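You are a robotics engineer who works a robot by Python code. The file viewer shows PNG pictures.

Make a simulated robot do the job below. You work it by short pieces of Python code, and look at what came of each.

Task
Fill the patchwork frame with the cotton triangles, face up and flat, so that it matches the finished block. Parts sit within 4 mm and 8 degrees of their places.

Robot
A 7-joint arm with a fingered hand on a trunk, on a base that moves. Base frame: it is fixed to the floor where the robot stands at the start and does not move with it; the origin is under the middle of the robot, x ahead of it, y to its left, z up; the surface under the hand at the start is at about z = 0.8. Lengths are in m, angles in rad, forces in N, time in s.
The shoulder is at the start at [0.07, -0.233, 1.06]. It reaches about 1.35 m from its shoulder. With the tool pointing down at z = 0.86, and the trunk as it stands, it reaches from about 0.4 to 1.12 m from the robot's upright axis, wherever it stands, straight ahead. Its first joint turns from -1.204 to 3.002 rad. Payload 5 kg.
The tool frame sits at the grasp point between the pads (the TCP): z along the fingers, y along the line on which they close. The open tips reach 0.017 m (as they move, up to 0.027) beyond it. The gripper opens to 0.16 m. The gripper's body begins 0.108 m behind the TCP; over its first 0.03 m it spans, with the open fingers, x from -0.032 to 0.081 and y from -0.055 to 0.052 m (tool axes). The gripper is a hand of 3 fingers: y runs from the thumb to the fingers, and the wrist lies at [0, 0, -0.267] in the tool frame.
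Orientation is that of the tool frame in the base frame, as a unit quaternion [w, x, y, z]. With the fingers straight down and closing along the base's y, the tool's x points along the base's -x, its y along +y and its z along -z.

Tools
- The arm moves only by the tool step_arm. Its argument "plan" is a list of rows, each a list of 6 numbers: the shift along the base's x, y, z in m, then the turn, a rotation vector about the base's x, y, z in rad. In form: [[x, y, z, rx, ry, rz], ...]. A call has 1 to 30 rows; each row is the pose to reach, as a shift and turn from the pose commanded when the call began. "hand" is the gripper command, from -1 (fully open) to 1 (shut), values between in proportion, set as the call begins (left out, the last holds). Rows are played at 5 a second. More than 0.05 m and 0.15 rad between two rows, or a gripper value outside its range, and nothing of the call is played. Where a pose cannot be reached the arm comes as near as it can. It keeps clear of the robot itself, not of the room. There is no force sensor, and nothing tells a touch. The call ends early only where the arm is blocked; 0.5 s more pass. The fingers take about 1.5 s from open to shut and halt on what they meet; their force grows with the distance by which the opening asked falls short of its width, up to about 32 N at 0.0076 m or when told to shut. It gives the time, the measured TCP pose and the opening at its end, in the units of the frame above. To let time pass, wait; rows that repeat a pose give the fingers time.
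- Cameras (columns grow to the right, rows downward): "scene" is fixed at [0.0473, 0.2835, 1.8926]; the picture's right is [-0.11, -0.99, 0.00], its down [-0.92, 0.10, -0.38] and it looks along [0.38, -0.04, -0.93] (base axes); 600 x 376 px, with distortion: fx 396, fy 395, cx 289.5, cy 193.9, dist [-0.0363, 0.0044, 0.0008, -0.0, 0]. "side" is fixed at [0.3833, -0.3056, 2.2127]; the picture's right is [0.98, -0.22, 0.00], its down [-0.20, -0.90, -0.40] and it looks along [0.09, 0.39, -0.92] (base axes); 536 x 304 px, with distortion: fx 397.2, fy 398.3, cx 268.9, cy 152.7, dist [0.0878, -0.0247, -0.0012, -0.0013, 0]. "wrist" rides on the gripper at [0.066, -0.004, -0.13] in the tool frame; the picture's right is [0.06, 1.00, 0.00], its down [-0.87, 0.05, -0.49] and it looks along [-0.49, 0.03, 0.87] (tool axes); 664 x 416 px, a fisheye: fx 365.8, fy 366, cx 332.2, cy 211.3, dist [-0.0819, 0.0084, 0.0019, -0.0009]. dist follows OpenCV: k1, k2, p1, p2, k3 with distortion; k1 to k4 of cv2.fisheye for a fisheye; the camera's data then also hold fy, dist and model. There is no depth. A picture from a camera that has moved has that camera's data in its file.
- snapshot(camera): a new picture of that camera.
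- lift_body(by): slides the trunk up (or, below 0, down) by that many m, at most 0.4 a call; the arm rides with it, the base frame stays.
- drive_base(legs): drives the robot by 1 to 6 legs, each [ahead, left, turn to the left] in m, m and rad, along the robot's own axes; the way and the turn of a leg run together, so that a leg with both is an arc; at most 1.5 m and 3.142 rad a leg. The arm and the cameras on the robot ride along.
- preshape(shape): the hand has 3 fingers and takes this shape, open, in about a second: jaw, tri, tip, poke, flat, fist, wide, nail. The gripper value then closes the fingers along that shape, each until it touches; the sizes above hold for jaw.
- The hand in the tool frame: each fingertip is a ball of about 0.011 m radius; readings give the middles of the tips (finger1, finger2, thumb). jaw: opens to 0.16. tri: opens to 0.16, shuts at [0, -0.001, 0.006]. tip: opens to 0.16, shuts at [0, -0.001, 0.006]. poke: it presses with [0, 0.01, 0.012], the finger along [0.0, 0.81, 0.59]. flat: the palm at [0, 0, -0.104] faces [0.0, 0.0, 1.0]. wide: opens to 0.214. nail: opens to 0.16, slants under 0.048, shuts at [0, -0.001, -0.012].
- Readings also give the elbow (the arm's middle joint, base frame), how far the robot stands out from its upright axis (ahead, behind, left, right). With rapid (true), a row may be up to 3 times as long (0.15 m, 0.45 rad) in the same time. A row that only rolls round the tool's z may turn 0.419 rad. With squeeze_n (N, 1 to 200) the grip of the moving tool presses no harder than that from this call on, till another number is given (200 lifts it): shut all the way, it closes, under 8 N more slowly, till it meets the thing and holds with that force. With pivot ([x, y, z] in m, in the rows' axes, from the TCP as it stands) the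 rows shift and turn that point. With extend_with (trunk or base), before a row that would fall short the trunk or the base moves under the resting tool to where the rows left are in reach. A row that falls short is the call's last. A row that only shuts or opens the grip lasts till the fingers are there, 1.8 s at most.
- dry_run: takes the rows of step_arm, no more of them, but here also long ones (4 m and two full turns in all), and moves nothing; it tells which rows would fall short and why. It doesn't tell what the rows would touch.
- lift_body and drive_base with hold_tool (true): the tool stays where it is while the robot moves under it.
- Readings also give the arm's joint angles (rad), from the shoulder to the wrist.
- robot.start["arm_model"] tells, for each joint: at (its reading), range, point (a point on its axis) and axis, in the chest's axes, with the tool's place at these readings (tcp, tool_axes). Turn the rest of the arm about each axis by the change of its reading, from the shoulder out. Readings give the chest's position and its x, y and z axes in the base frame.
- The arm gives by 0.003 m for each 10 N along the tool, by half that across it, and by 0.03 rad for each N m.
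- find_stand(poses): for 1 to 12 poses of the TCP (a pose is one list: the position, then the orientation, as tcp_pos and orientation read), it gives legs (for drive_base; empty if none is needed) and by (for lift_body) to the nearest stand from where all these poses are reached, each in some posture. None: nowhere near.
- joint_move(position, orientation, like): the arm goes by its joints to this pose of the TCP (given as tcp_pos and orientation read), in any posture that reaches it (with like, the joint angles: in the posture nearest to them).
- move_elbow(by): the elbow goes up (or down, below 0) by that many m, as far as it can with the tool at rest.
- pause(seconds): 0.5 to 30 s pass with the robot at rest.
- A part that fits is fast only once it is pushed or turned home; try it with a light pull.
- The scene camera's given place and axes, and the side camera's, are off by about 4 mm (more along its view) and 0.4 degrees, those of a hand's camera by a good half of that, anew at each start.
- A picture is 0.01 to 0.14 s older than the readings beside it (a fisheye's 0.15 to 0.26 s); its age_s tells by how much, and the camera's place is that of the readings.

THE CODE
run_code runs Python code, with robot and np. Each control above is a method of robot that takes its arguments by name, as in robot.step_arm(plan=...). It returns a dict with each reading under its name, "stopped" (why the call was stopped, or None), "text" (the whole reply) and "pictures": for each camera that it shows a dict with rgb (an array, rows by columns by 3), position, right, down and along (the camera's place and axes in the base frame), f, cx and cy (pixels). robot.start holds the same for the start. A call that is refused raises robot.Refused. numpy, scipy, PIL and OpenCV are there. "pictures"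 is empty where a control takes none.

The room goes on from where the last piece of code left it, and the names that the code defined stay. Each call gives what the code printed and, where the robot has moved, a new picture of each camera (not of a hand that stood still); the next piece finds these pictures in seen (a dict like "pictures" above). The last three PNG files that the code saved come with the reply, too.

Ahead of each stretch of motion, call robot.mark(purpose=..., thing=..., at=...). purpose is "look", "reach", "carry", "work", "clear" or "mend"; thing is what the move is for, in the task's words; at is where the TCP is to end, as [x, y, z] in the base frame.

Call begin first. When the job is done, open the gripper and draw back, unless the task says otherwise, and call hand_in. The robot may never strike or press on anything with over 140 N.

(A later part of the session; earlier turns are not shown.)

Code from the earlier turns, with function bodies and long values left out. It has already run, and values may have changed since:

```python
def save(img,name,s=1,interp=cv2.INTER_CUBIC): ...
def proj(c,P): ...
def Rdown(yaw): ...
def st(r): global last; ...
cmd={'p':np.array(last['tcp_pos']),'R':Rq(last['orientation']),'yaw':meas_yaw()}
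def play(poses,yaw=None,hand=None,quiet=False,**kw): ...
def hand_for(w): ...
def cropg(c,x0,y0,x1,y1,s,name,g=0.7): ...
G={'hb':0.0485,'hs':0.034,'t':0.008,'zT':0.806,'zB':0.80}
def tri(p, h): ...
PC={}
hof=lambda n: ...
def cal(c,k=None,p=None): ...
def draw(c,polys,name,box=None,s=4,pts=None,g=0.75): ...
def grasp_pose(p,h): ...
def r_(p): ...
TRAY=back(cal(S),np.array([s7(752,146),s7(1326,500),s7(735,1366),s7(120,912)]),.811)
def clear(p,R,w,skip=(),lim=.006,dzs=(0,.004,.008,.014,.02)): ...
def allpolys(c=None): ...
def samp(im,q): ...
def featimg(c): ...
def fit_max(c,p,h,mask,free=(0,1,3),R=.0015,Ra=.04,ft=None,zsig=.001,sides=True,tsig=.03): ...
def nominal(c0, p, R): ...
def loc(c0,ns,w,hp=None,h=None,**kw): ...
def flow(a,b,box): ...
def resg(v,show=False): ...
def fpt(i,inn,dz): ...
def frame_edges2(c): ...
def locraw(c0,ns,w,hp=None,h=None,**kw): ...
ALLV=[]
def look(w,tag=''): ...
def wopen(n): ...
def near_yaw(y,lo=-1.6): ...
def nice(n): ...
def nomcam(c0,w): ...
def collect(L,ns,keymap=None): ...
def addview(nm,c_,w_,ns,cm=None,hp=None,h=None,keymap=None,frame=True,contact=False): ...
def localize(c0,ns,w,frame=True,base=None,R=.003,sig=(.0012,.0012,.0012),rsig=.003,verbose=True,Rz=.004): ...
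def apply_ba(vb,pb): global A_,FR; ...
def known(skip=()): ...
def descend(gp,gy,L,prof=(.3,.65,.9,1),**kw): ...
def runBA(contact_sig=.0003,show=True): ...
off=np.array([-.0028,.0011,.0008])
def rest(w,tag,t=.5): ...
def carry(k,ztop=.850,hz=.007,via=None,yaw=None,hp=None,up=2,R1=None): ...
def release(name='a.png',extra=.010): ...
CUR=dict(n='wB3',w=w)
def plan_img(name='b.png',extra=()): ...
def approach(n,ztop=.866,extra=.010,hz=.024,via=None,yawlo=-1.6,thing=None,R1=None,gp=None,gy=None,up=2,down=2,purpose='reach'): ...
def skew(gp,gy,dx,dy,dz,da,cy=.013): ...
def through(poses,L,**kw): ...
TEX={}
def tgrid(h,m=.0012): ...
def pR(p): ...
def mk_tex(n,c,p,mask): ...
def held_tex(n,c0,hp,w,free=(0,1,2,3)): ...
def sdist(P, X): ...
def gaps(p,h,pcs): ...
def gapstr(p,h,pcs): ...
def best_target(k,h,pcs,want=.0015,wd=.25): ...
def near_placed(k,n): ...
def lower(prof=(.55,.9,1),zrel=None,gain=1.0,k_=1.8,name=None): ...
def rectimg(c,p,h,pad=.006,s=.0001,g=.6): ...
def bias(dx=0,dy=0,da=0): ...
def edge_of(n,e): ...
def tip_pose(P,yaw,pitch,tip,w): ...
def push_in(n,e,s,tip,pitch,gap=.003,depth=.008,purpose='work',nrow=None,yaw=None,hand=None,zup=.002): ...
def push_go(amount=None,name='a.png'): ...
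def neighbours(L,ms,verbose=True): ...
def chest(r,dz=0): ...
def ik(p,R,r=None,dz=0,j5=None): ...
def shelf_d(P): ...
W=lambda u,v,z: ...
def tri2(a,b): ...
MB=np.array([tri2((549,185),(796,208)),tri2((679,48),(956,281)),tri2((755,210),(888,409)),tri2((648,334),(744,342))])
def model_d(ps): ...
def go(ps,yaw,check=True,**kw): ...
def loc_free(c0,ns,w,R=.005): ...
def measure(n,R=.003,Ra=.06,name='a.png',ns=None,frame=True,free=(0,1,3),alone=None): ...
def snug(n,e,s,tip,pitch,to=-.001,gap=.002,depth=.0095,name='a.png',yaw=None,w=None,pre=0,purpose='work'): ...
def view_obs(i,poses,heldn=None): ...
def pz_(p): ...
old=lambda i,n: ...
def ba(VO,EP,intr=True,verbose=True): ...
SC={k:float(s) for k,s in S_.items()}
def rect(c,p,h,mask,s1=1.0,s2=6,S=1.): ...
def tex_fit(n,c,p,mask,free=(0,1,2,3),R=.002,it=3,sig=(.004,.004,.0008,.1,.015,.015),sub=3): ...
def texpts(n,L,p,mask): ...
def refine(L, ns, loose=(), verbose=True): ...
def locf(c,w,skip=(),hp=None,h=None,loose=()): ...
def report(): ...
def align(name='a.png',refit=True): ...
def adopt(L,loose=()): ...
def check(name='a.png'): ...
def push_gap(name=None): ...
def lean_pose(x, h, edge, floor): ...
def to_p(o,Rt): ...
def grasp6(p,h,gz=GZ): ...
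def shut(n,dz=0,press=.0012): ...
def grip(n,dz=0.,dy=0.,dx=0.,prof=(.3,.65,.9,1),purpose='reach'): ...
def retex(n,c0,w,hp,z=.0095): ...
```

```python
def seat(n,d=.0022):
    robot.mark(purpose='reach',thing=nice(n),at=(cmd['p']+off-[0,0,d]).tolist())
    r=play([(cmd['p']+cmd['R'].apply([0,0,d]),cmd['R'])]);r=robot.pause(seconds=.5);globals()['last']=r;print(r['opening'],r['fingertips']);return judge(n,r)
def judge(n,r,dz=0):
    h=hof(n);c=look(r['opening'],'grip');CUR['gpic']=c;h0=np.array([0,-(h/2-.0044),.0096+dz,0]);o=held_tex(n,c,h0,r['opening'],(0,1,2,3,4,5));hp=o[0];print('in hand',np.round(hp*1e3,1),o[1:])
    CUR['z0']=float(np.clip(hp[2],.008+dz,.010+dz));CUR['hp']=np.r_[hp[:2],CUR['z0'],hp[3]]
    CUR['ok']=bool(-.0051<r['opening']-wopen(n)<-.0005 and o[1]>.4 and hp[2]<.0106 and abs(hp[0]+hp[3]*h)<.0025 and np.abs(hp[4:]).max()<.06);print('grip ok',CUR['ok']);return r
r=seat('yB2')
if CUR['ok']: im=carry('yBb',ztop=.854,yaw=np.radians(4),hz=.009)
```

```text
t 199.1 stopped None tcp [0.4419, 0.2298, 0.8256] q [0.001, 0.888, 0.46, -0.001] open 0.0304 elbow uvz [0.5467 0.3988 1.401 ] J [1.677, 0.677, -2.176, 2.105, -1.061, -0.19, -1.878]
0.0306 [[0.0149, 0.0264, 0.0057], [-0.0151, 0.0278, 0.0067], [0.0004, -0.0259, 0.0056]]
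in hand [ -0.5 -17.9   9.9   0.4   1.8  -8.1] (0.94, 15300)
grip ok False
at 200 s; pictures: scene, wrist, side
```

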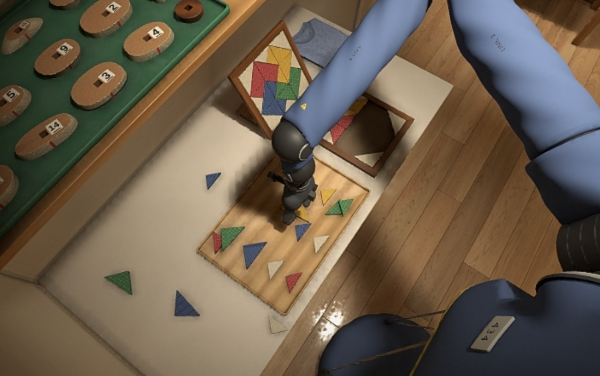

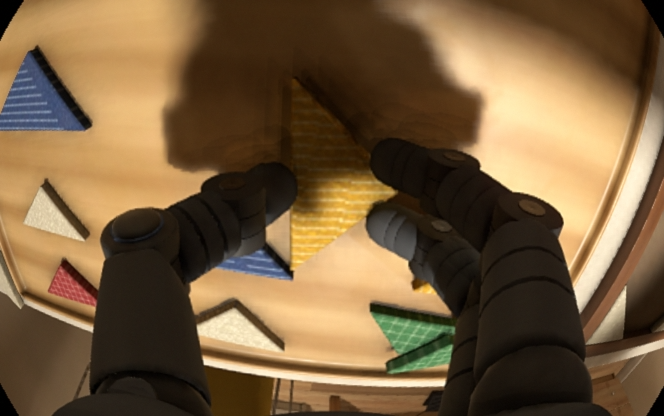

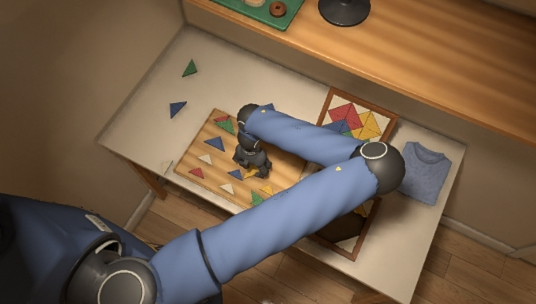

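```python
robot.mark(purpose='mend',thing=nice('yB2'),at=(cmd['p']+off).tolist())
r=play([(cmd['p']+[0,0,.001],cmd['R'])],hand=hand_for(.040))
r=play([(cmd['p'],cmd['R'])]*2,hand=1,squeeze_n=1);print(r['fingertips']);judge('yB2',r)
if CUR['ok']: im=carry('yBb',ztop=.854,yaw=np.radians(4),hz=.009)
```

```text
t 200.2 stopped None tcp [0.4421, 0.2294, 0.8254] q [0.001, 0.888, 0.46, -0.001] open 0.0331 elbow uvz [0.5467 0.3988 1.401 ] J [1.677, 0.677, -2.176, 2.105, -1.061, -0.188, -1.878]
t 201.3 stopped None tcp [0.4413, 0.23, 0.8231] q [0.002, 0.888, 0.46, -0.001] open 0.0316 elbow uvz [0.5455 0.401  1.3981] J [1.676, 0.675, -2.176, 2.105, -1.063, -0.192, -1.876]
[[0.0145, 0.0248, 0.0066], [-0.0155, 0.0263, 0.007], [-0.0002, -0.0297, 0.0038]]
in hand [ -0.2 -21.1   9.6   6.9  -0.4  -2.3] (0.94, 15548)
grip ok True
t 207.6 stopped None tcp [0.7525, -0.0259, 0.8445] q [0.002, -0.035, 0.999, -0.002] open 0.0332 elbow uvz [0.7588 0.1171 1.3715] J [1.663, 1.325, -2.047, 1.852, -1.194, -0.094, 1.306]
held tex [  0.1 -20.5   9.    1.7  16.1   9.5] 0.93 15869 edges [ -0.  -20.6   9.6   1.1] 0.365 open 0.0332
refined [-0.7  0.3  0.  -0.7 -5.2 -2. ] rBb:[-0.1 -0.1],-2 yBa:[ 0.2 -0.2],-2 wNR:[-0.3  0.2],-2 wFR:[ 0.1 -0.2],-1 rBa:[0. 0.],-2
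aim off nominal uv [ 0.  -0.2] 3 {'rim': [2.3, 69.9], 'rBb': [3.4, 3.4], 'yBa': [1.1, 1.1], 'ySo': [2.1, 2.1], 'wFR': [3.7, 3.7]}
err xy [ 0.57 -0.75] yaw -9.0 tp [ 0.7522 -0.0257  0.8432] gaps now {'rim': [1.1, 68.8], 'rBb': [4.1, 4.1], 'yBa': [1.0, 1.0], 'ySo': [2.4, 2.4], 'wFR': [4.0, 4.0]}
at 208 s; pictures: scene, wrist, side, a.png
```

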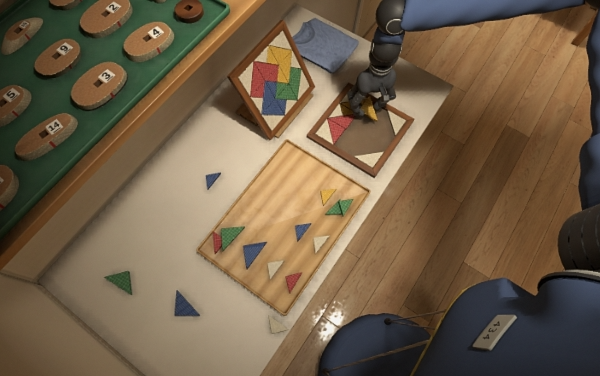

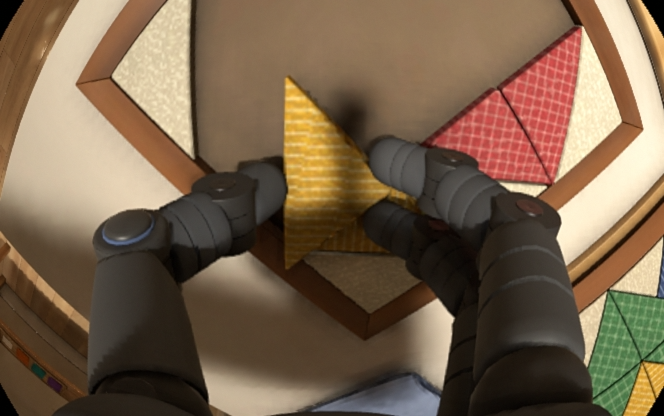

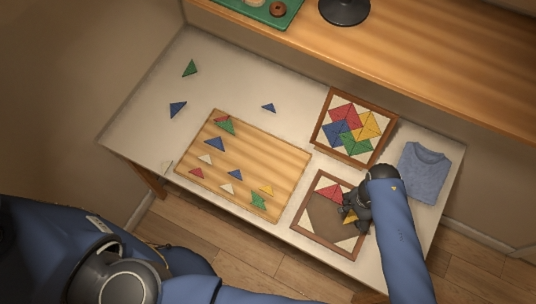

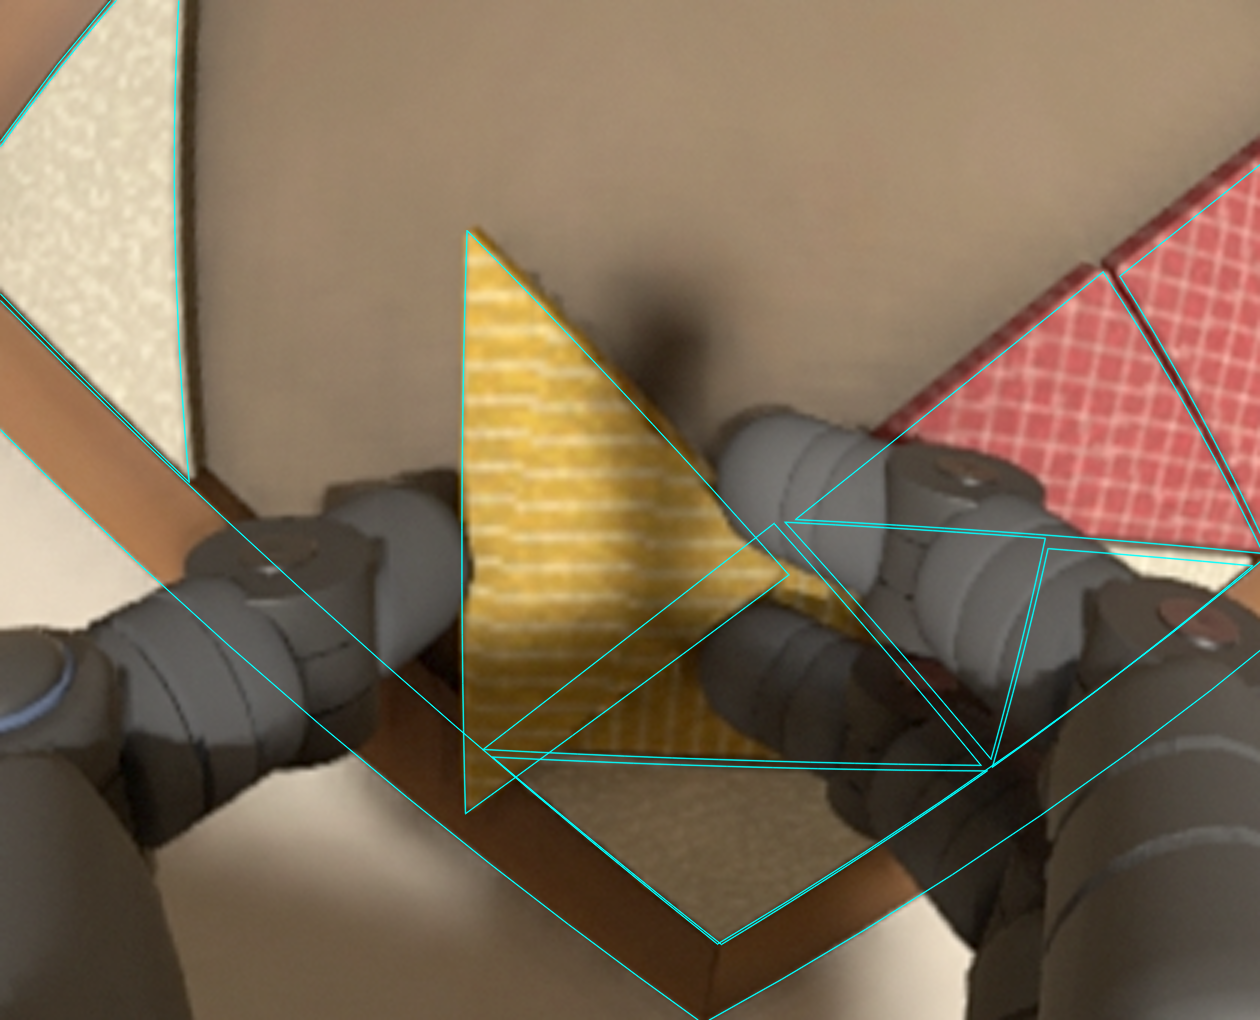

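```python
bias(.15,-.15)
lower(gain=.9)
if CUR['mingap']>.0009: im=release()
```

```text
t 209.0 stopped None tcp [0.7517, -0.0248, 0.8363] q [0.001, -0.038, 0.999, -0.002] open 0.033 elbow uvz [0.7568 0.1178 1.3675] J [1.648, 1.319, -2.049, 1.843, -1.178, -0.098, 1.293]
held tex [  0.1 -20.6   9.3  -0.6  16.1   9.3] 0.94 15852 edges [  0.2 -20.7   9.6   1.6] 0.385 open 0.0328
refined [-0.5  1.1  0.5 -5.6 -6.6 -1.2] rBb:[-0.1 -0.1],-3 yBa:[ 0.3 -0.2],1 wNR:[-0.2  0.1],-2 wFR:[ 0.1 -0.2],-1 rBa:[0. 0.],-1
aim off nominal uv [ 0.  -0.2] 3 {'rim': [2.3, 69.9], 'rBb': [3.3, 3.3], 'yBa': [1.1, 1.2], 'ySo': [2.1, 2.1], 'wFR': [3.6, 3.6]}
err xy [0.81 0.13] yaw -2.7 tp [ 0.7521 -0.0249  0.8345] gaps now {'rim': [1.7, 69.4], 'rBb': [3.3, 3.3], 'yBa': [0.6, 0.9], 'ySo': [1.8, 1.8], 'wFR': [3.1, 3.1]}
worst corner mm 0.95 min gap 0.58
at 210 s; pictures: scene, wrist, side
```

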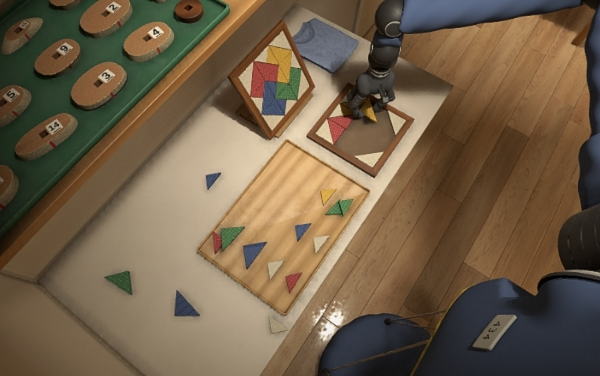

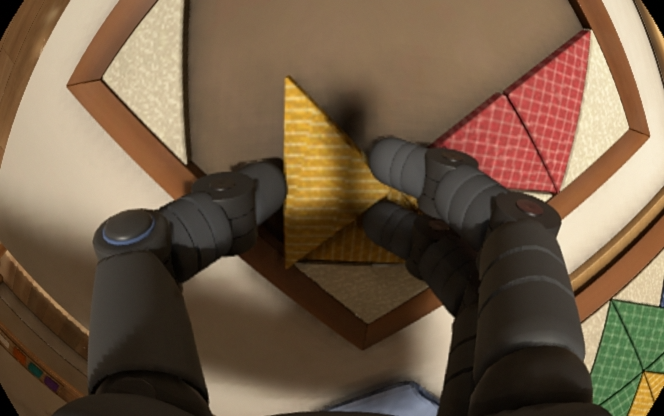

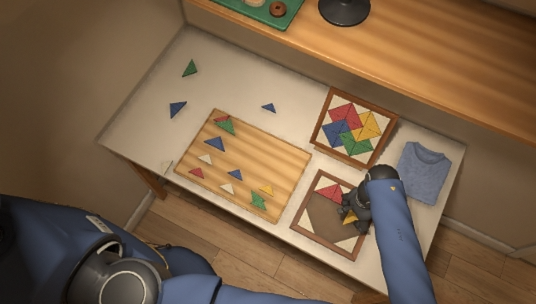

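```python
lower(gain=1.2,prof=(1,))
if CUR['mingap']>.0008: im=release()
```

```text
t 210.0 stopped None tcp [0.7502, -0.0232, 0.835] q [0.001, -0.038, 0.999, -0.002] open 0.0328 elbow uvz [0.7531 0.1209 1.3662] J [1.646, 1.319, -2.049, 1.847, -1.176, -0.099, 1.295]
held tex [  0.1 -20.6   9.2   1.   17.3   6.2] 0.94 15845 edges [  0.2 -20.7   9.6   1.9] 0.385 open 0.0328
refined [-0.7  0.2 -0.1  0.2 -5.1 -2.5] rBb:[-0.1 -0.1],-2 yBa:[ 0.1 -0.2],2 wNR:[-0.3  0.2],-3 wFR:[ 0.1 -0.2],-1 rBa:[0. 0.],-1
aim off nominal uv [ 0.1 -0.3] 5 {'rim': [2.4, 69.8], 'rBb': [3.4, 3.4], 'yBa': [1.1, 1.2], 'ySo': [2.2, 2.2], 'wFR': [3.7, 3.7]}
err xy [-0.84  0.62] yaw -2.5 tp [ 0.7504 -0.0245  0.8337] gaps now {'rim': [3.3, 70.9], 'rBb': [3.3, 3.3], 'yBa': [1.3, 1.5], 'ySo': [2.4, 2.6], 'wFR': [4.4, 4.4]}
worst corner mm 1.13 min gap 1.28
t 211.5 stopped None tcp [0.7501, -0.0233, 0.8351] q [0.001, -0.038, 0.999, -0.002] open 0.0427 elbow uvz [0.7531 0.1209 1.3662] J [1.646, 1.319, -2.049, 1.847, -1.176, -0.099, 1.295]
refined [-0.6  0.2 -0.2  0.4 -4.  -2.5] rBb:[-0.1 -0.1],-2 yBa:[ 0.1 -0.1],-2 wNR:[-0.3  0.2],-3 wFR:[ 0.  -0.2],2 rBa:[0. 0.],-2
tex 0.93 edges-tex [-0.6  0.  -1.2] 0.47 corner heights [0.9 0.6 0.8] 0.94 FLAT
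placed yBb err uv [-0.3 -0.8] 7.5 slide in tool axes [-0.46 -0.58] 5.4 gaps {'rim': [2.8, 70.0], 'rBb': [3.8, 3.8], 'yBa': [1.4, 1.7], 'ySo': [2.7, 2.7], 'wFR': [4.1, 4.1]}
at 212 s; pictures: scene, wrist, side, a.png
```

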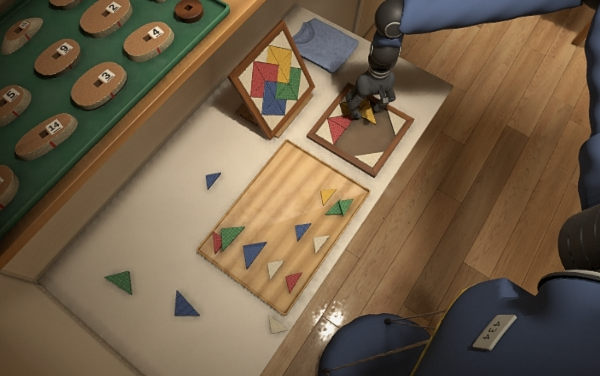

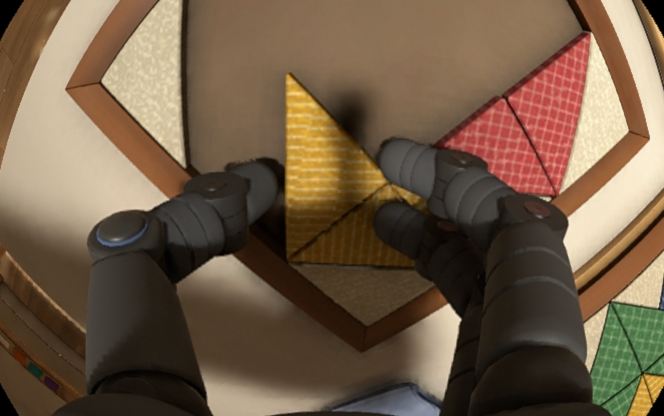

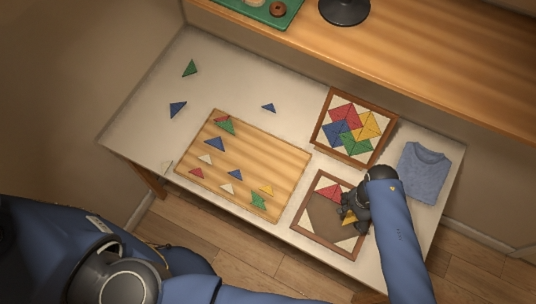

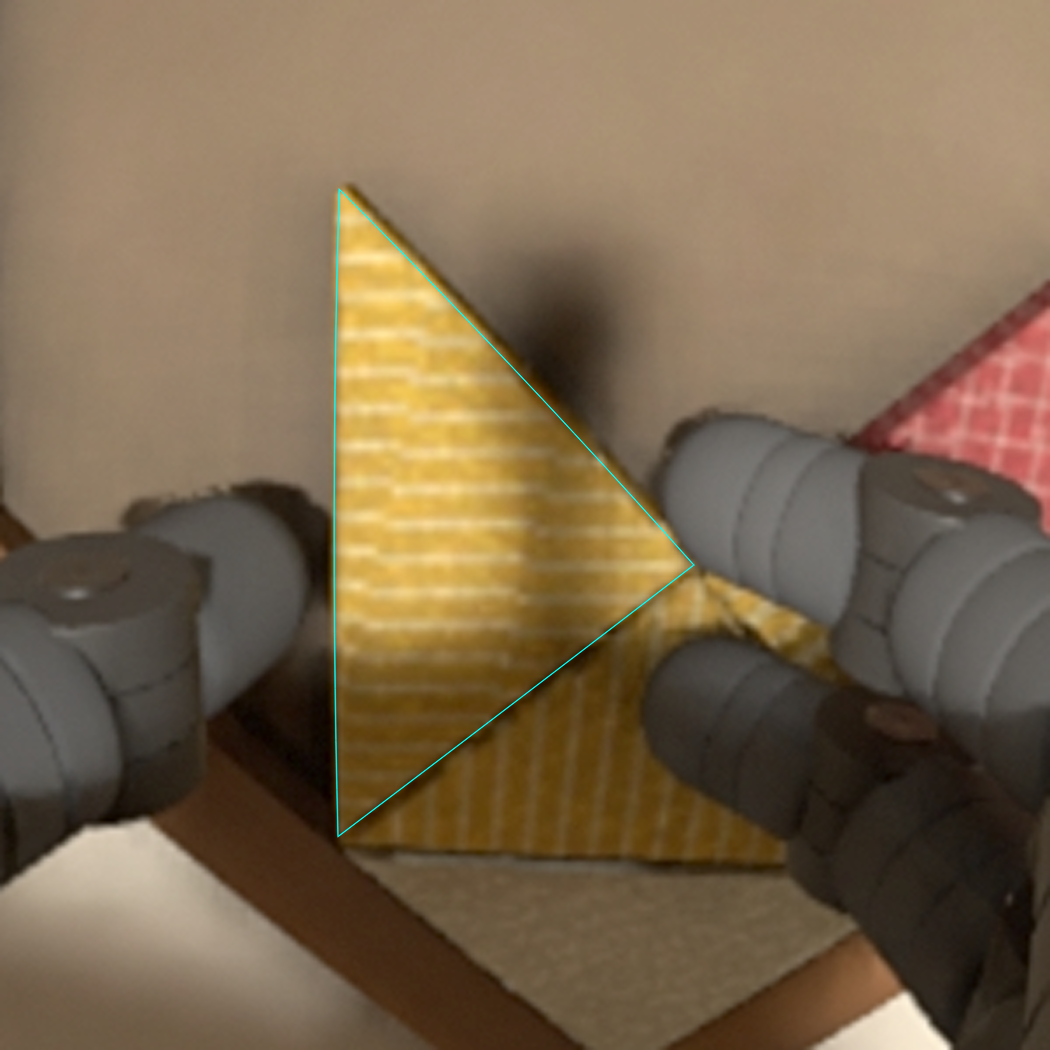

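```python
GZ=.0086
def shut(n,dz=0,press=0.):
    p0=cmd['p'].copy();dn=cmd['R'].apply([0,0,press])
    r=play([(p0+dn,cmd['R'])]*2,hand=1,squeeze_n=1);print(r['fingertips']);return judge(n,r,dz)
def depth_ok(n,dz=0):
    c=look(CUR['w'],'down');h=hof(n);o=held_tex(n,c,np.array([0,-(h/2-.0052),.0096+dz,0]),CUR['w'],(0,1,2,3));print('before closing',np.round(o[0][:4]*1e3,1),o[1:]);return o
def grip(n,dz=0.,dy=0.,dx=0.,prof=(.3,.7,1),purpose='reach',way=None):
    p=PC[n]['p'];gp,gy=grasp_pose(p,hof(n));gp[2]=p[2]+GZ+dz;gp+=Rdown(gy).apply([dx,dy,0])
    robot.mark(purpose=purpose,thing=nice(n),at=gp.tolist())
    if way is None: descend(gp,gy,CUR['L'],prof=prof)
    else: through([skew(gp,gy,*a) for a in way],CUR['L'])
    o=depth_ok(n,dz)
    if o[1]>.4 and o[0][2]>.0101+dz: play([(cmd['p']-[0,0,o[0][2]-.0086-dz],cmd['R'])]);o=depth_ok(n,dz)
    return shut(n,dz)
approach('wS4',ztop=.856,hz=.022,extra=.007)
im=measure('wS4',alone=['wS4','rS2','wS1'])
L=CUR['L'];draw(L,[tri(PC['wS4']['p'],G['hs']),TRAY],'b.png',(190,40,440,260),5);print(last['fingertips'])
```

```text
t 217.5 stopped None tcp [0.1261, 0.3174, 0.8399] q [-0.001, -0.412, 0.911, 0.003] open 0.0302 elbow uvz [0.24   0.5016 1.345 ] J [1.55, 0.105, -1.981, 2.142, -1.227, -0.244, 2.018]
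   wS4 [-0.8 -2.   1.1 31.5] 0.303 [76, 61, 39]
   rS2 [  2.1   1.2  -2.6 -11.5] 0.334 [2, 121, 30]
camera z corrected by -0.54
wS4 moved [ 0. -0.  0. -0.] 0.302 [76, 61, 39] z by size 0.5 tp [0.1241 0.3196 0.8391]
clear {(2, 'rim'): -5.2}
[[0.0153, 0.0251, 0.0068], [-0.015, 0.0251, 0.0061], [-0.0009, -0.0274, 0.0055]]
at 218 s; pictures: scene, wrist, side, a.png, b.png
```

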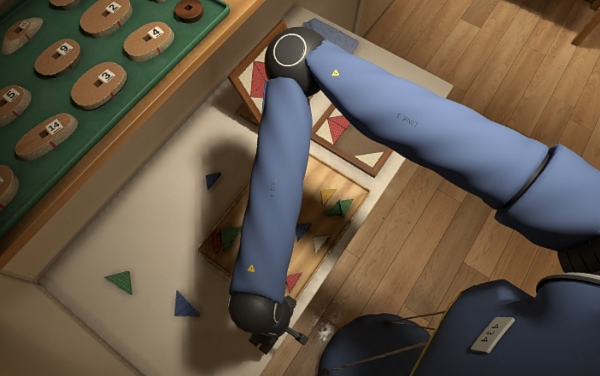

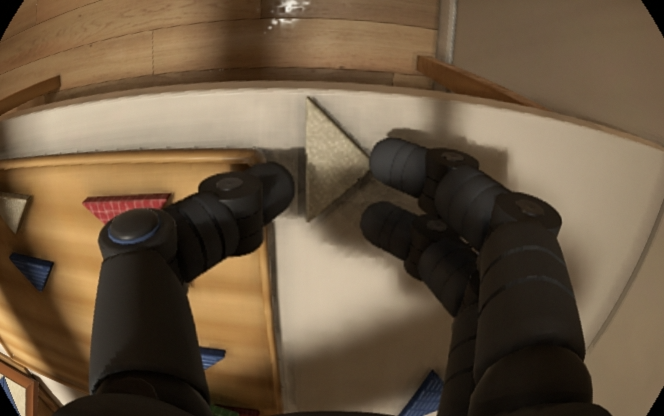

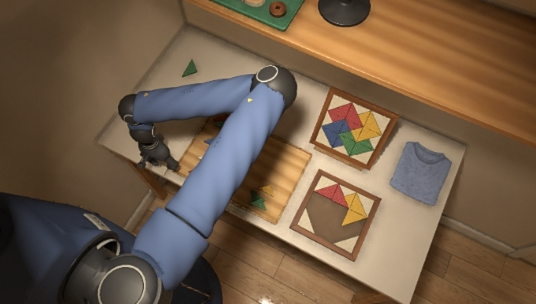

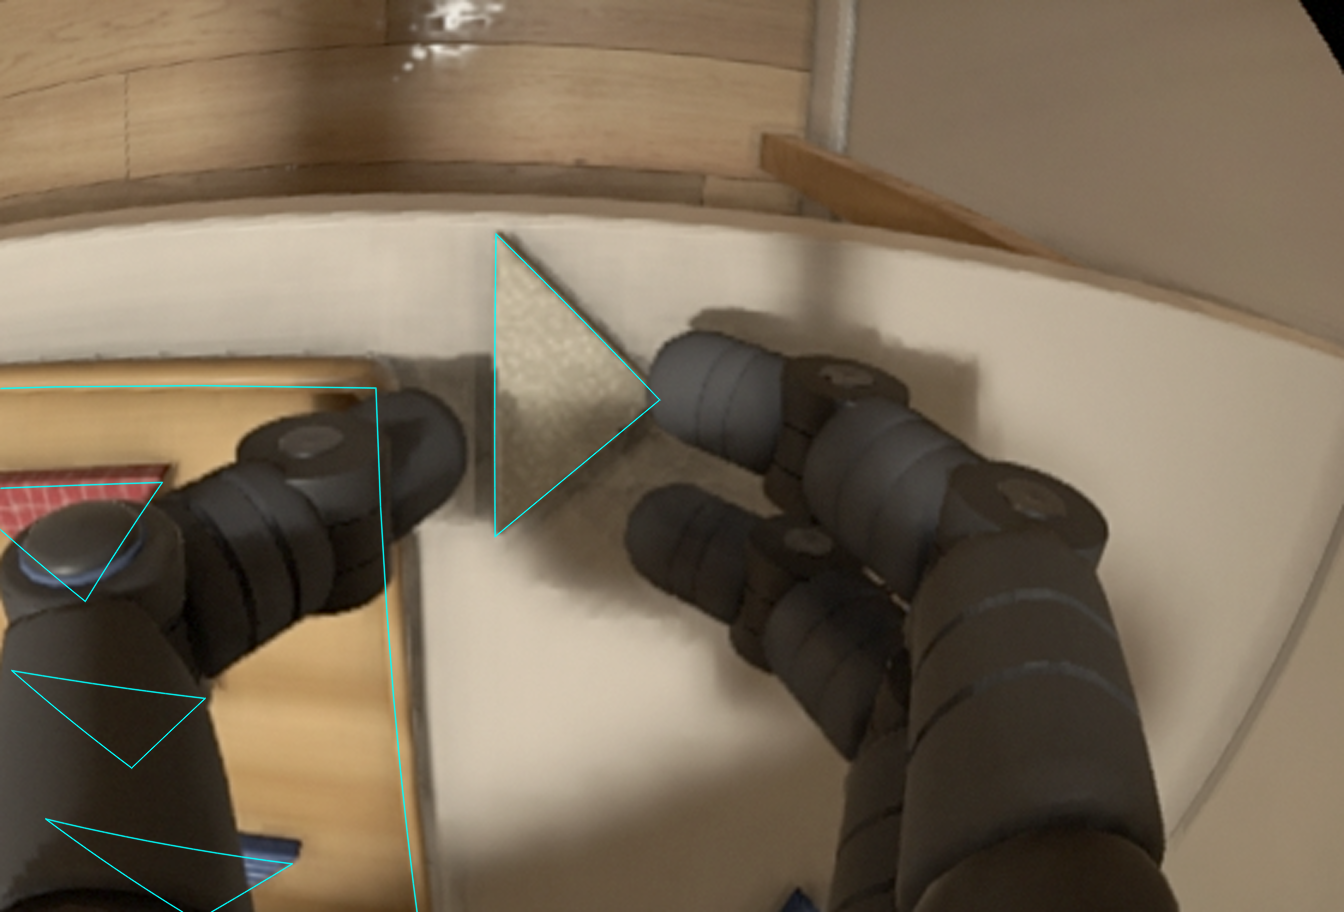

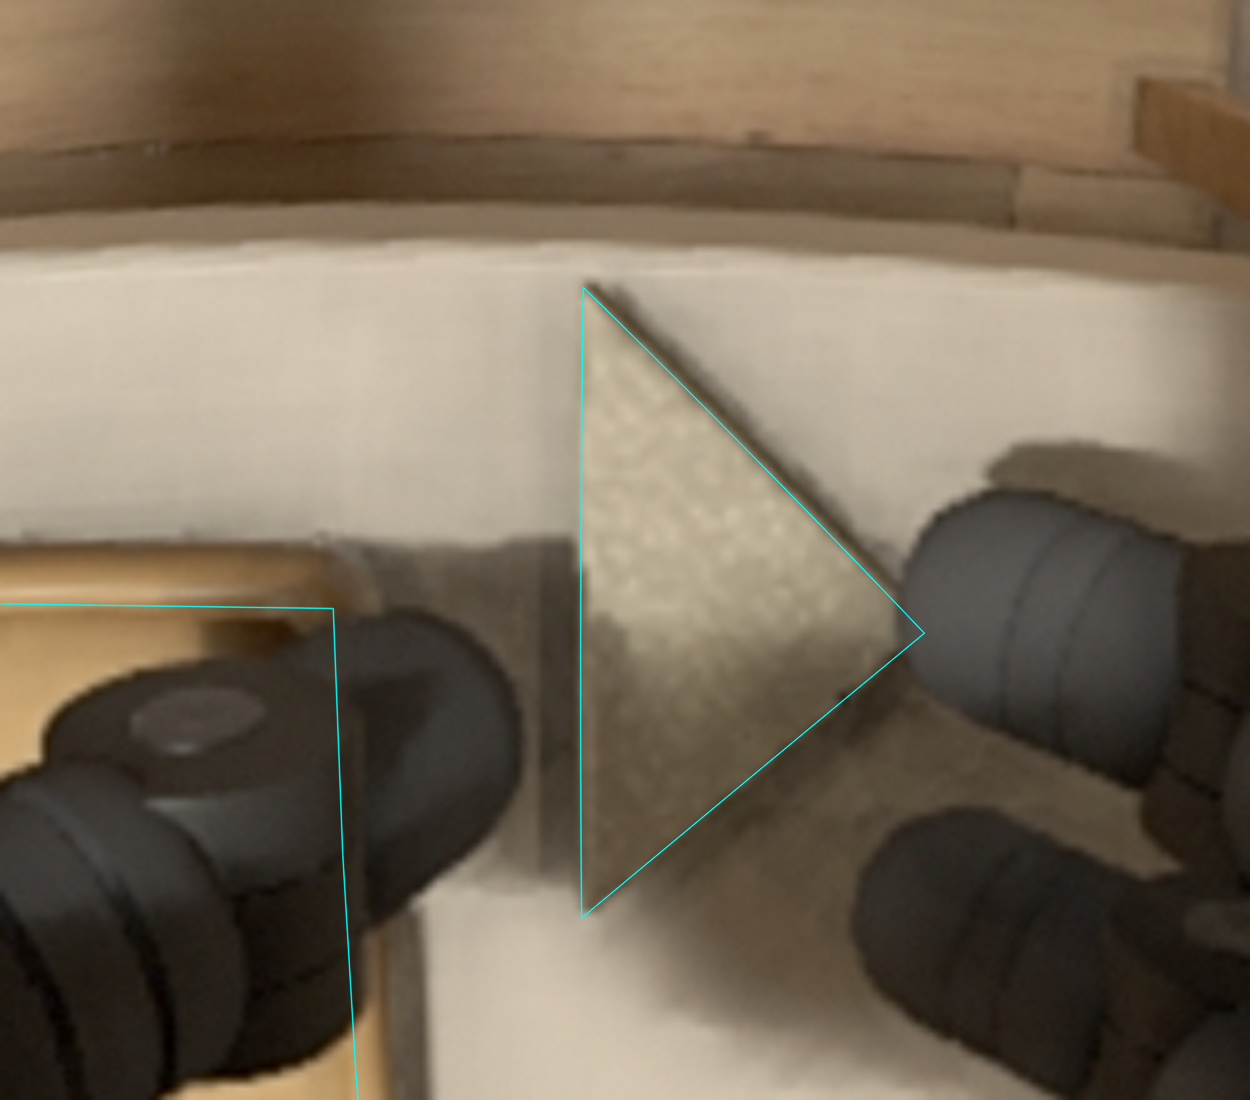

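```python
gp,gy=grasp_pose(PC['wS4']['p'],G['hs']);gp[2]=G['zB']+GZ
WAY=[(0,4,14,0),(0,4.6,7.5,0),(0,5.8,3.6,0),(0,7.2,0,0)]
for a in WAY+[(0,5,5,0),(0,6.5,2,0)]:
    p_,y_=skew(gp,gy,*a);print(a,clear(p_,Rdown(y_),CUR['w'],lim=.004))
```

```text
(0, 4, 14, 0) {}
(0, 4.6, 7.5, 0) {(2, 'wS4'): 3.2, (2, 'rim'): 2.7}
(0, 5.8, 3.6, 0) {(2, 'wS4'): -0.4, (2, 'rim'): 1.6}
(0, 7.2, 0, 0) {(2, 'wS4'): -3.5, (2, 'rim'): 1.7}
(0, 5, 5, 0) {(2, 'wS4'): 1.2, (2, 'rim'): 1.5}
(0, 6.5, 2, 0) {(2, 'wS4'): -1.9, (2, 'rim'): 1.6}
at 218 s; pictures: none, as the robot has not moved
```

```python
r=grip('wS4',way=WAY);CUR['want']=.0012
if CUR['ok']: im=carry('wR',ztop=.852,yaw=np.radians(49),hz=.008,via=W(.25,.43,0)[:2])
```

```text
t 219.3 stopped None tcp [0.1187, 0.3211, 0.8199] q [0.001, -0.428, 0.904, 0.002] open 0.0302 elbow uvz [0.2283 0.5037 1.3289] J [1.52, 0.082, -2.0, 2.108, -1.22, -0.267, 1.976]
before closing [ -2.4 -11.7   9.9  -8.5] (0.15, 7433)
t 220.6 stopped None tcp [0.1188, 0.321, 0.8201] q [0.002, -0.426, 0.905, 0.002] open 0.0181 elbow uvz [0.2297 0.5054 1.3301] J [1.52, 0.082, -2.0, 2.108, -1.22, -0.267, 1.977]
[[0.015, 0.0185, 0.0059], [-0.0148, 0.02, 0.0061], [0.0002, -0.0208, 0.0042]]
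in hand [  0.3 -11.   10.3  -5.3  -2.7  -2.3] (0.61, 6720)
grip ok True
t 226.9 stopped None tcp [0.7721, -0.0613, 0.8421] q [0.002, -0.42, 0.908, -0.001] open 0.0187 elbow uvz [0.7662 0.0924 1.3786] J [1.7, 1.372, -2.105, 1.822, -1.166, -0.086, 0.431]
held tex [ -0.3 -10.9  10.7  -2.5  15.2   7.6] 0.66 6828 edges [  0.1 -11.1  10.    7.4] 0.362 open 0.0187
refined [-0.1  0.1  0.1 -1.1 -0.5 -0.6] yBa:[0.6 0.2],-19 wNR:[-0.1  0.3],2 wFR:[ 0. -0.],-2
aim off nominal uv [ 0. -0.] 0 {'rim': [1.1, 1.1], 'yBa': [1.6, 1.6], 'yBb': [1.2, 1.5], 'wNR': [3.4, 3.4], 'wFR': [4.3, 4.3]}
err xy [0.69 0.01] yaw 1.5 tp [ 0.7714 -0.0616  0.8405] gaps now {'rim': [0.5, 0.7], 'yBa': [1.3, 1.3], 'yBb': [1.3, 1.5], 'wNR': [4.0, 4.0], 'wFR': [3.8, 3.8]}
at 227 s; pictures: scene, wrist, side, a.png
```

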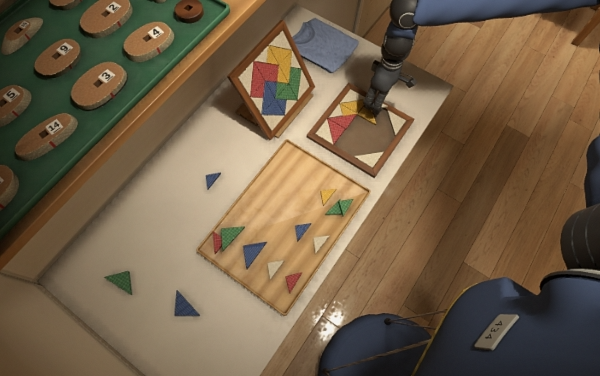

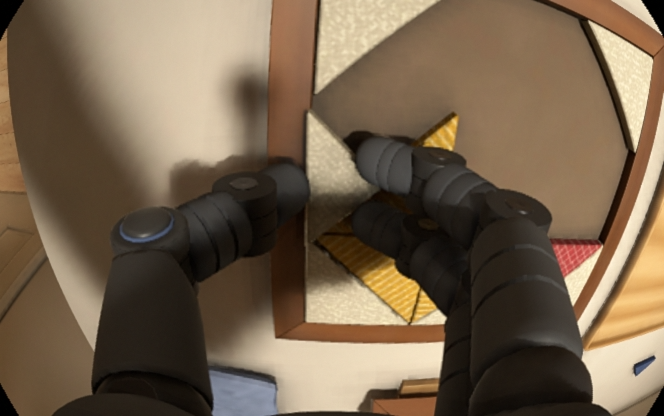

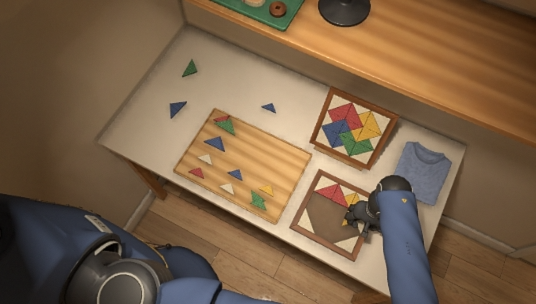

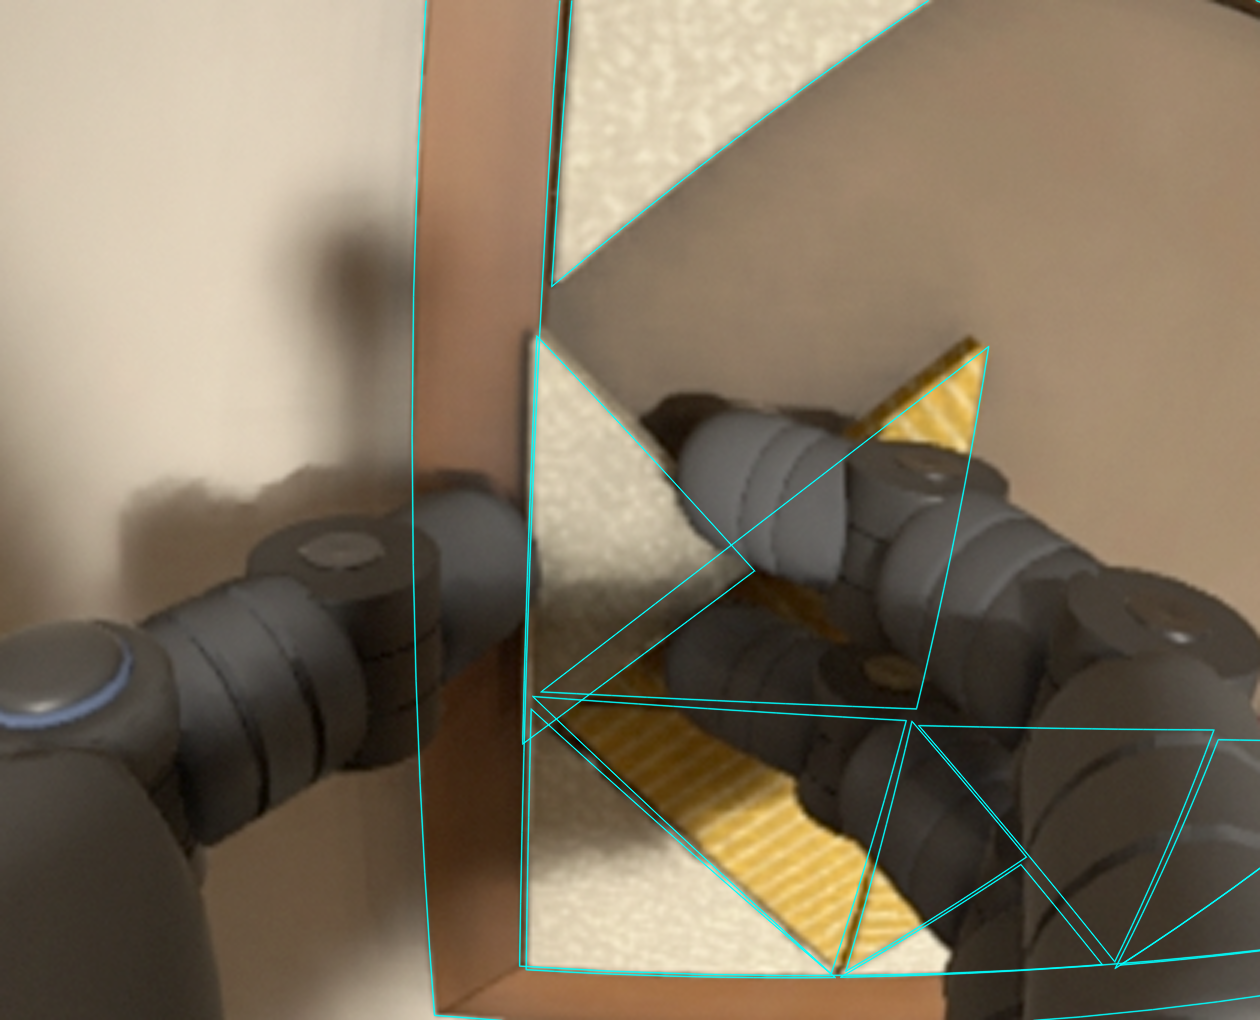

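```python
_refine=refine
def refine(L,ns,loose=(),verbose=True):
    L2=_refine(L,ns,loose,verbose)
    for n in list(L2['seen']):
        T,MT=TEX[n];H,M=rect(L2,L2['seen'][n],hof(n),L2['base'])
        if (M&MT).sum()<(.5 if n[0] in 'yb' else .35)*MT.sum(): L2['seen'].pop(n)
    return L2
bias(.5,.4)
lower(gain=.9)
if CUR['mingap']>.0009: im=release()
```

```text
t 228.1 stopped None tcp [0.7708, -0.0637, 0.8378] q [0.002, -0.42, 0.908, -0.001] open 0.0187 elbow uvz [0.7665 0.0925 1.3749] J [1.689, 1.37, -2.107, 1.819, -1.157, -0.087, 0.429]
held tex [ -0.5 -10.9  11.1  -0.3   9.9  -1.8] 0.66 6845 edges [  0.1 -11.1  10.    5.3] 0.354 open 0.0187
refined [-0.   0.2  0.  -1.4  0.2 -0.7] yBa:[0.2 0.1],-2 wNR:[-0.1  0.3],1 wFR:[ 0.1 -0.1],-1
aim off nominal uv [ 0. -0.] 0 {'rim': [1.1, 1.1], 'yBa': [1.9, 1.9], 'yBb': [1.2, 1.5], 'wNR': [3.4, 3.4], 'wFR': [4.3, 4.3]}
err xy [ 0.93 -0.24] yaw 3.2 tp [ 0.7709 -0.0621  0.8357] gaps now {'rim': [0.6, 0.8], 'yBa': [2.1, 2.1], 'yBb': [1.7, 1.8], 'wNR': [3.4, 3.4], 'wFR': [4.4, 4.4]}
worst corner mm 1.06 min gap 0.55
at 229 s; pictures: scene, wrist, side
```

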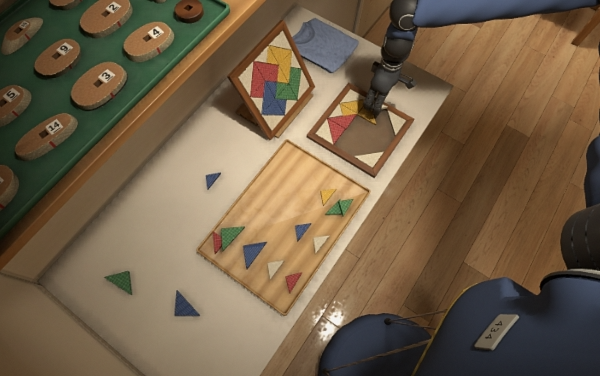

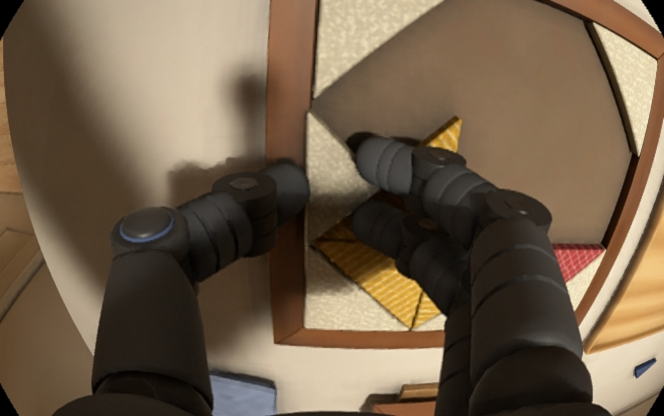

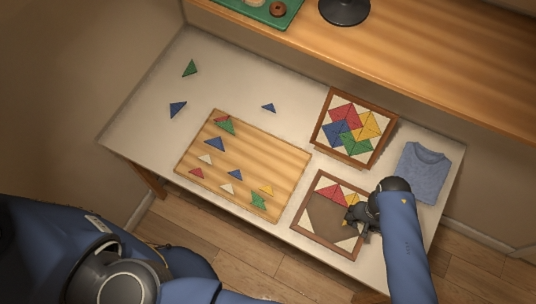

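```python
lower(gain=.8,prof=(1,))
if CUR['mingap']>.0008: im=release()
```

```text
t 229.3 stopped None tcp [0.7697, -0.0608, 0.8358] q [-0.002, -0.415, 0.91, 0.002] open 0.0187 elbow uvz [0.7619 0.093  1.3763] J [1.688, 1.367, -2.105, 1.815, -1.157, -0.079, 0.435]
held tex [ -0.3 -10.9  10.8  -4.3  14.4  -4.2] 0.67 6850 edges [  0.3 -11.1  10.   10.7] 0.338 open 0.0187
refined [ 0.   0.2  0.1 -2.1  0.5 -0.5] yBa:[0.2 0. ],1 wNR:[-0.1  0.3],-1 wFR:[ 0.1 -0.1],-1
aim off nominal uv [ 0. -0.] 0 {'rim': [1.1, 1.1], 'yBa': [1.9, 1.9], 'yBb': [1.2, 1.5], 'wNR': [3.5, 3.5], 'wFR': [4.3, 4.3]}
err xy [0.01 0.95] yaw -5.6 tp [ 0.7702 -0.0607  0.8344] gaps now {'rim': [2.0, 2.3], 'yBa': [1.7, 1.9], 'yBb': [0.2, 0.8], 'wNR': [3.8, 3.8], 'wFR': [4.2, 4.2]}
worst corner mm 1.1 min gap 0.18
at 230 s; pictures: scene, wrist, side
```

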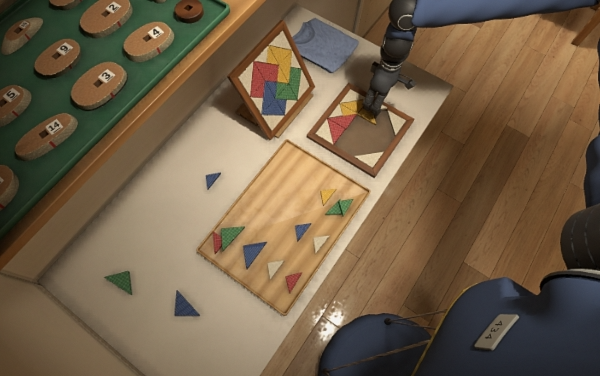

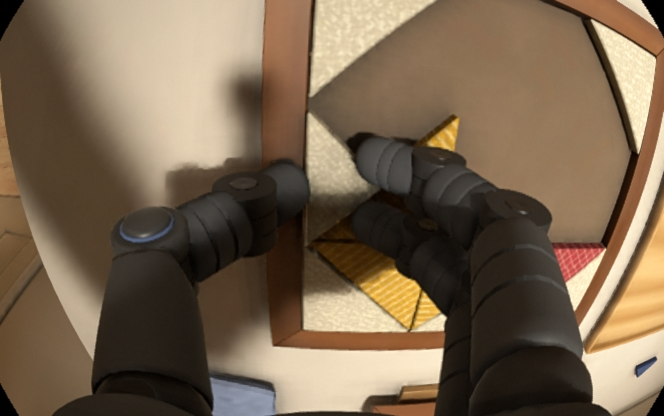

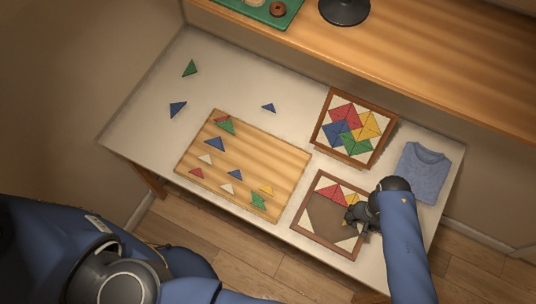

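```python
im=release()
```

```text
t 230.6 stopped None tcp [0.7694, -0.0603, 0.8356] q [-0.001, -0.417, 0.909, 0.0] open 0.0281 elbow uvz [0.7651 0.0972 1.3759] J [1.686, 1.365, -2.105, 1.815, -1.157, -0.08, 0.433]
refined [ 0.1  0.2 -0.3  0.1  1.3 -0.4] yBa:[ 0.1 -0.1],2 yBb:[ 0.2 -0. ],-2 wNR:[0.  0.3],-1 wFR:[ 0.1 -0.2],-2
tex 0.65 edges-tex [-0.5 -0.1 24.2] 0.4 corner heights [ 0.4 -1.  -0.3] 0.66 FLAT
placed wR err uv [ 0.1 -0.7] -5.9 slide in tool axes [ 0.94 -1.11] -0.8 gaps {'rim': [0.8, 1.2], 'yBa': [2.7, 2.7], 'yBb': [1.6, 2.2], 'wNR': [2.8, 2.8]}
at 231 s; pictures: scene, wrist, side, a.png
```

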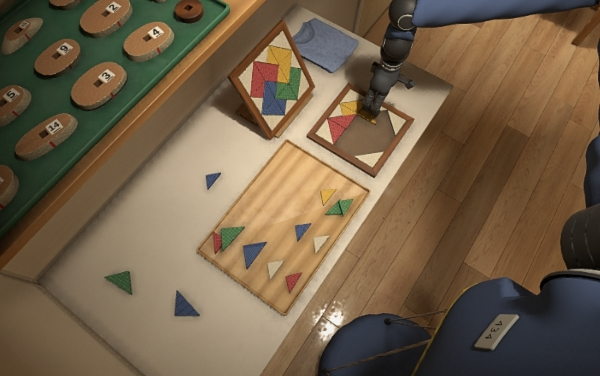

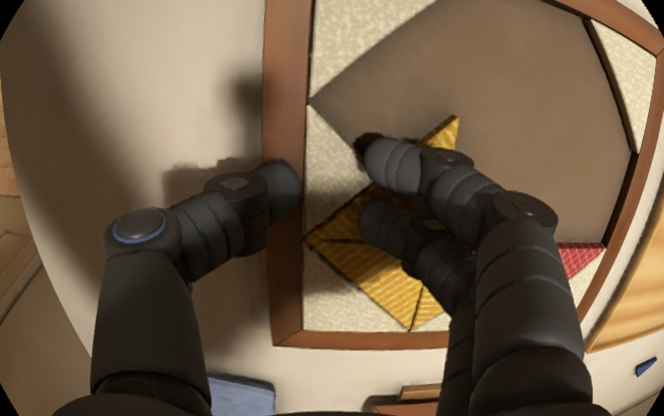

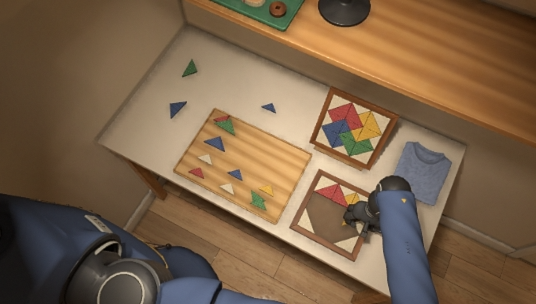

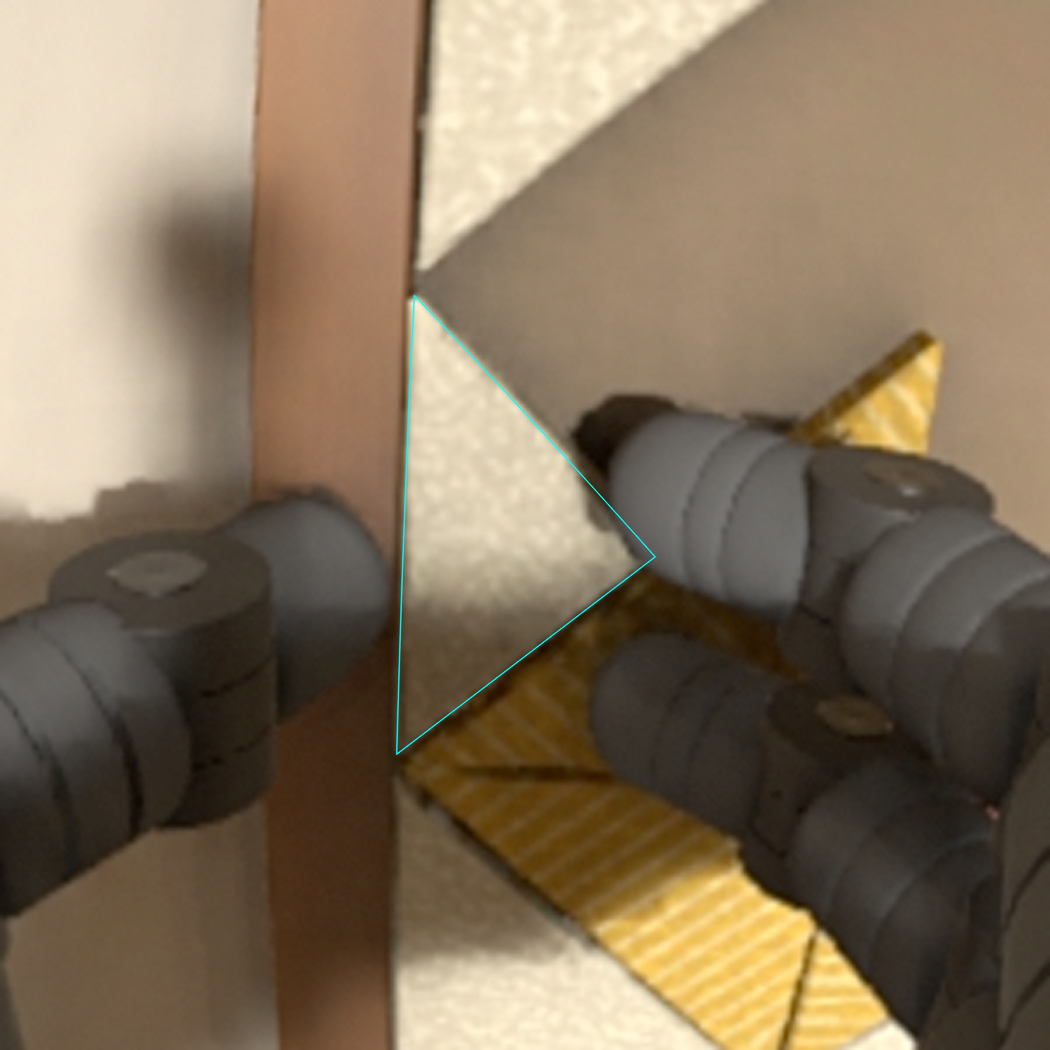

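```python
def retemplate(n,a=.5):
    L=CUR['Lr'];p=PC[n]['p'];pe,e,_=fit_max(L,p,hof(n),L['base'],R=.0012,sides=False);p=p+(pe-p)*a;PC[n]['p']=p;mk_tex(n,L,p,L['base']);SC[n]=1.0
retemplate('wS4')
approach('gS1',ztop=.858,hz=.026,extra=.009)
L=loc(CUR['hov'],known(('gS1','gS2')),CUR['w'],sig=(.002,.002,.002));CUR['L']=L;print(L['tp'])
draw(L,allpolys(L)+[TRAY],'a.png',(150,0,550,300),3);cropg(L,230,10,450,250,5,'b.png',.7)
```

```text
t 234.3 stopped None tcp [0.439, 0.0916, 0.855] q [0.002, 0.316, 0.949, -0.001] open 0.0309 elbow uvz [0.6607 0.2968 1.3696] J [1.599, 0.958, -2.066, 2.344, -1.218, -0.316, 2.836]
loc [-1.  3.  4.] [-1.9  3.8  4.7 -1.4  0.3 -0.8] sd [0.81 0.66 0.99] n 54 med 0.23 []
[0.43566274 0.09608483 0.85713368]
at 235 s; pictures: scene, wrist, side, a.png, b.png
```

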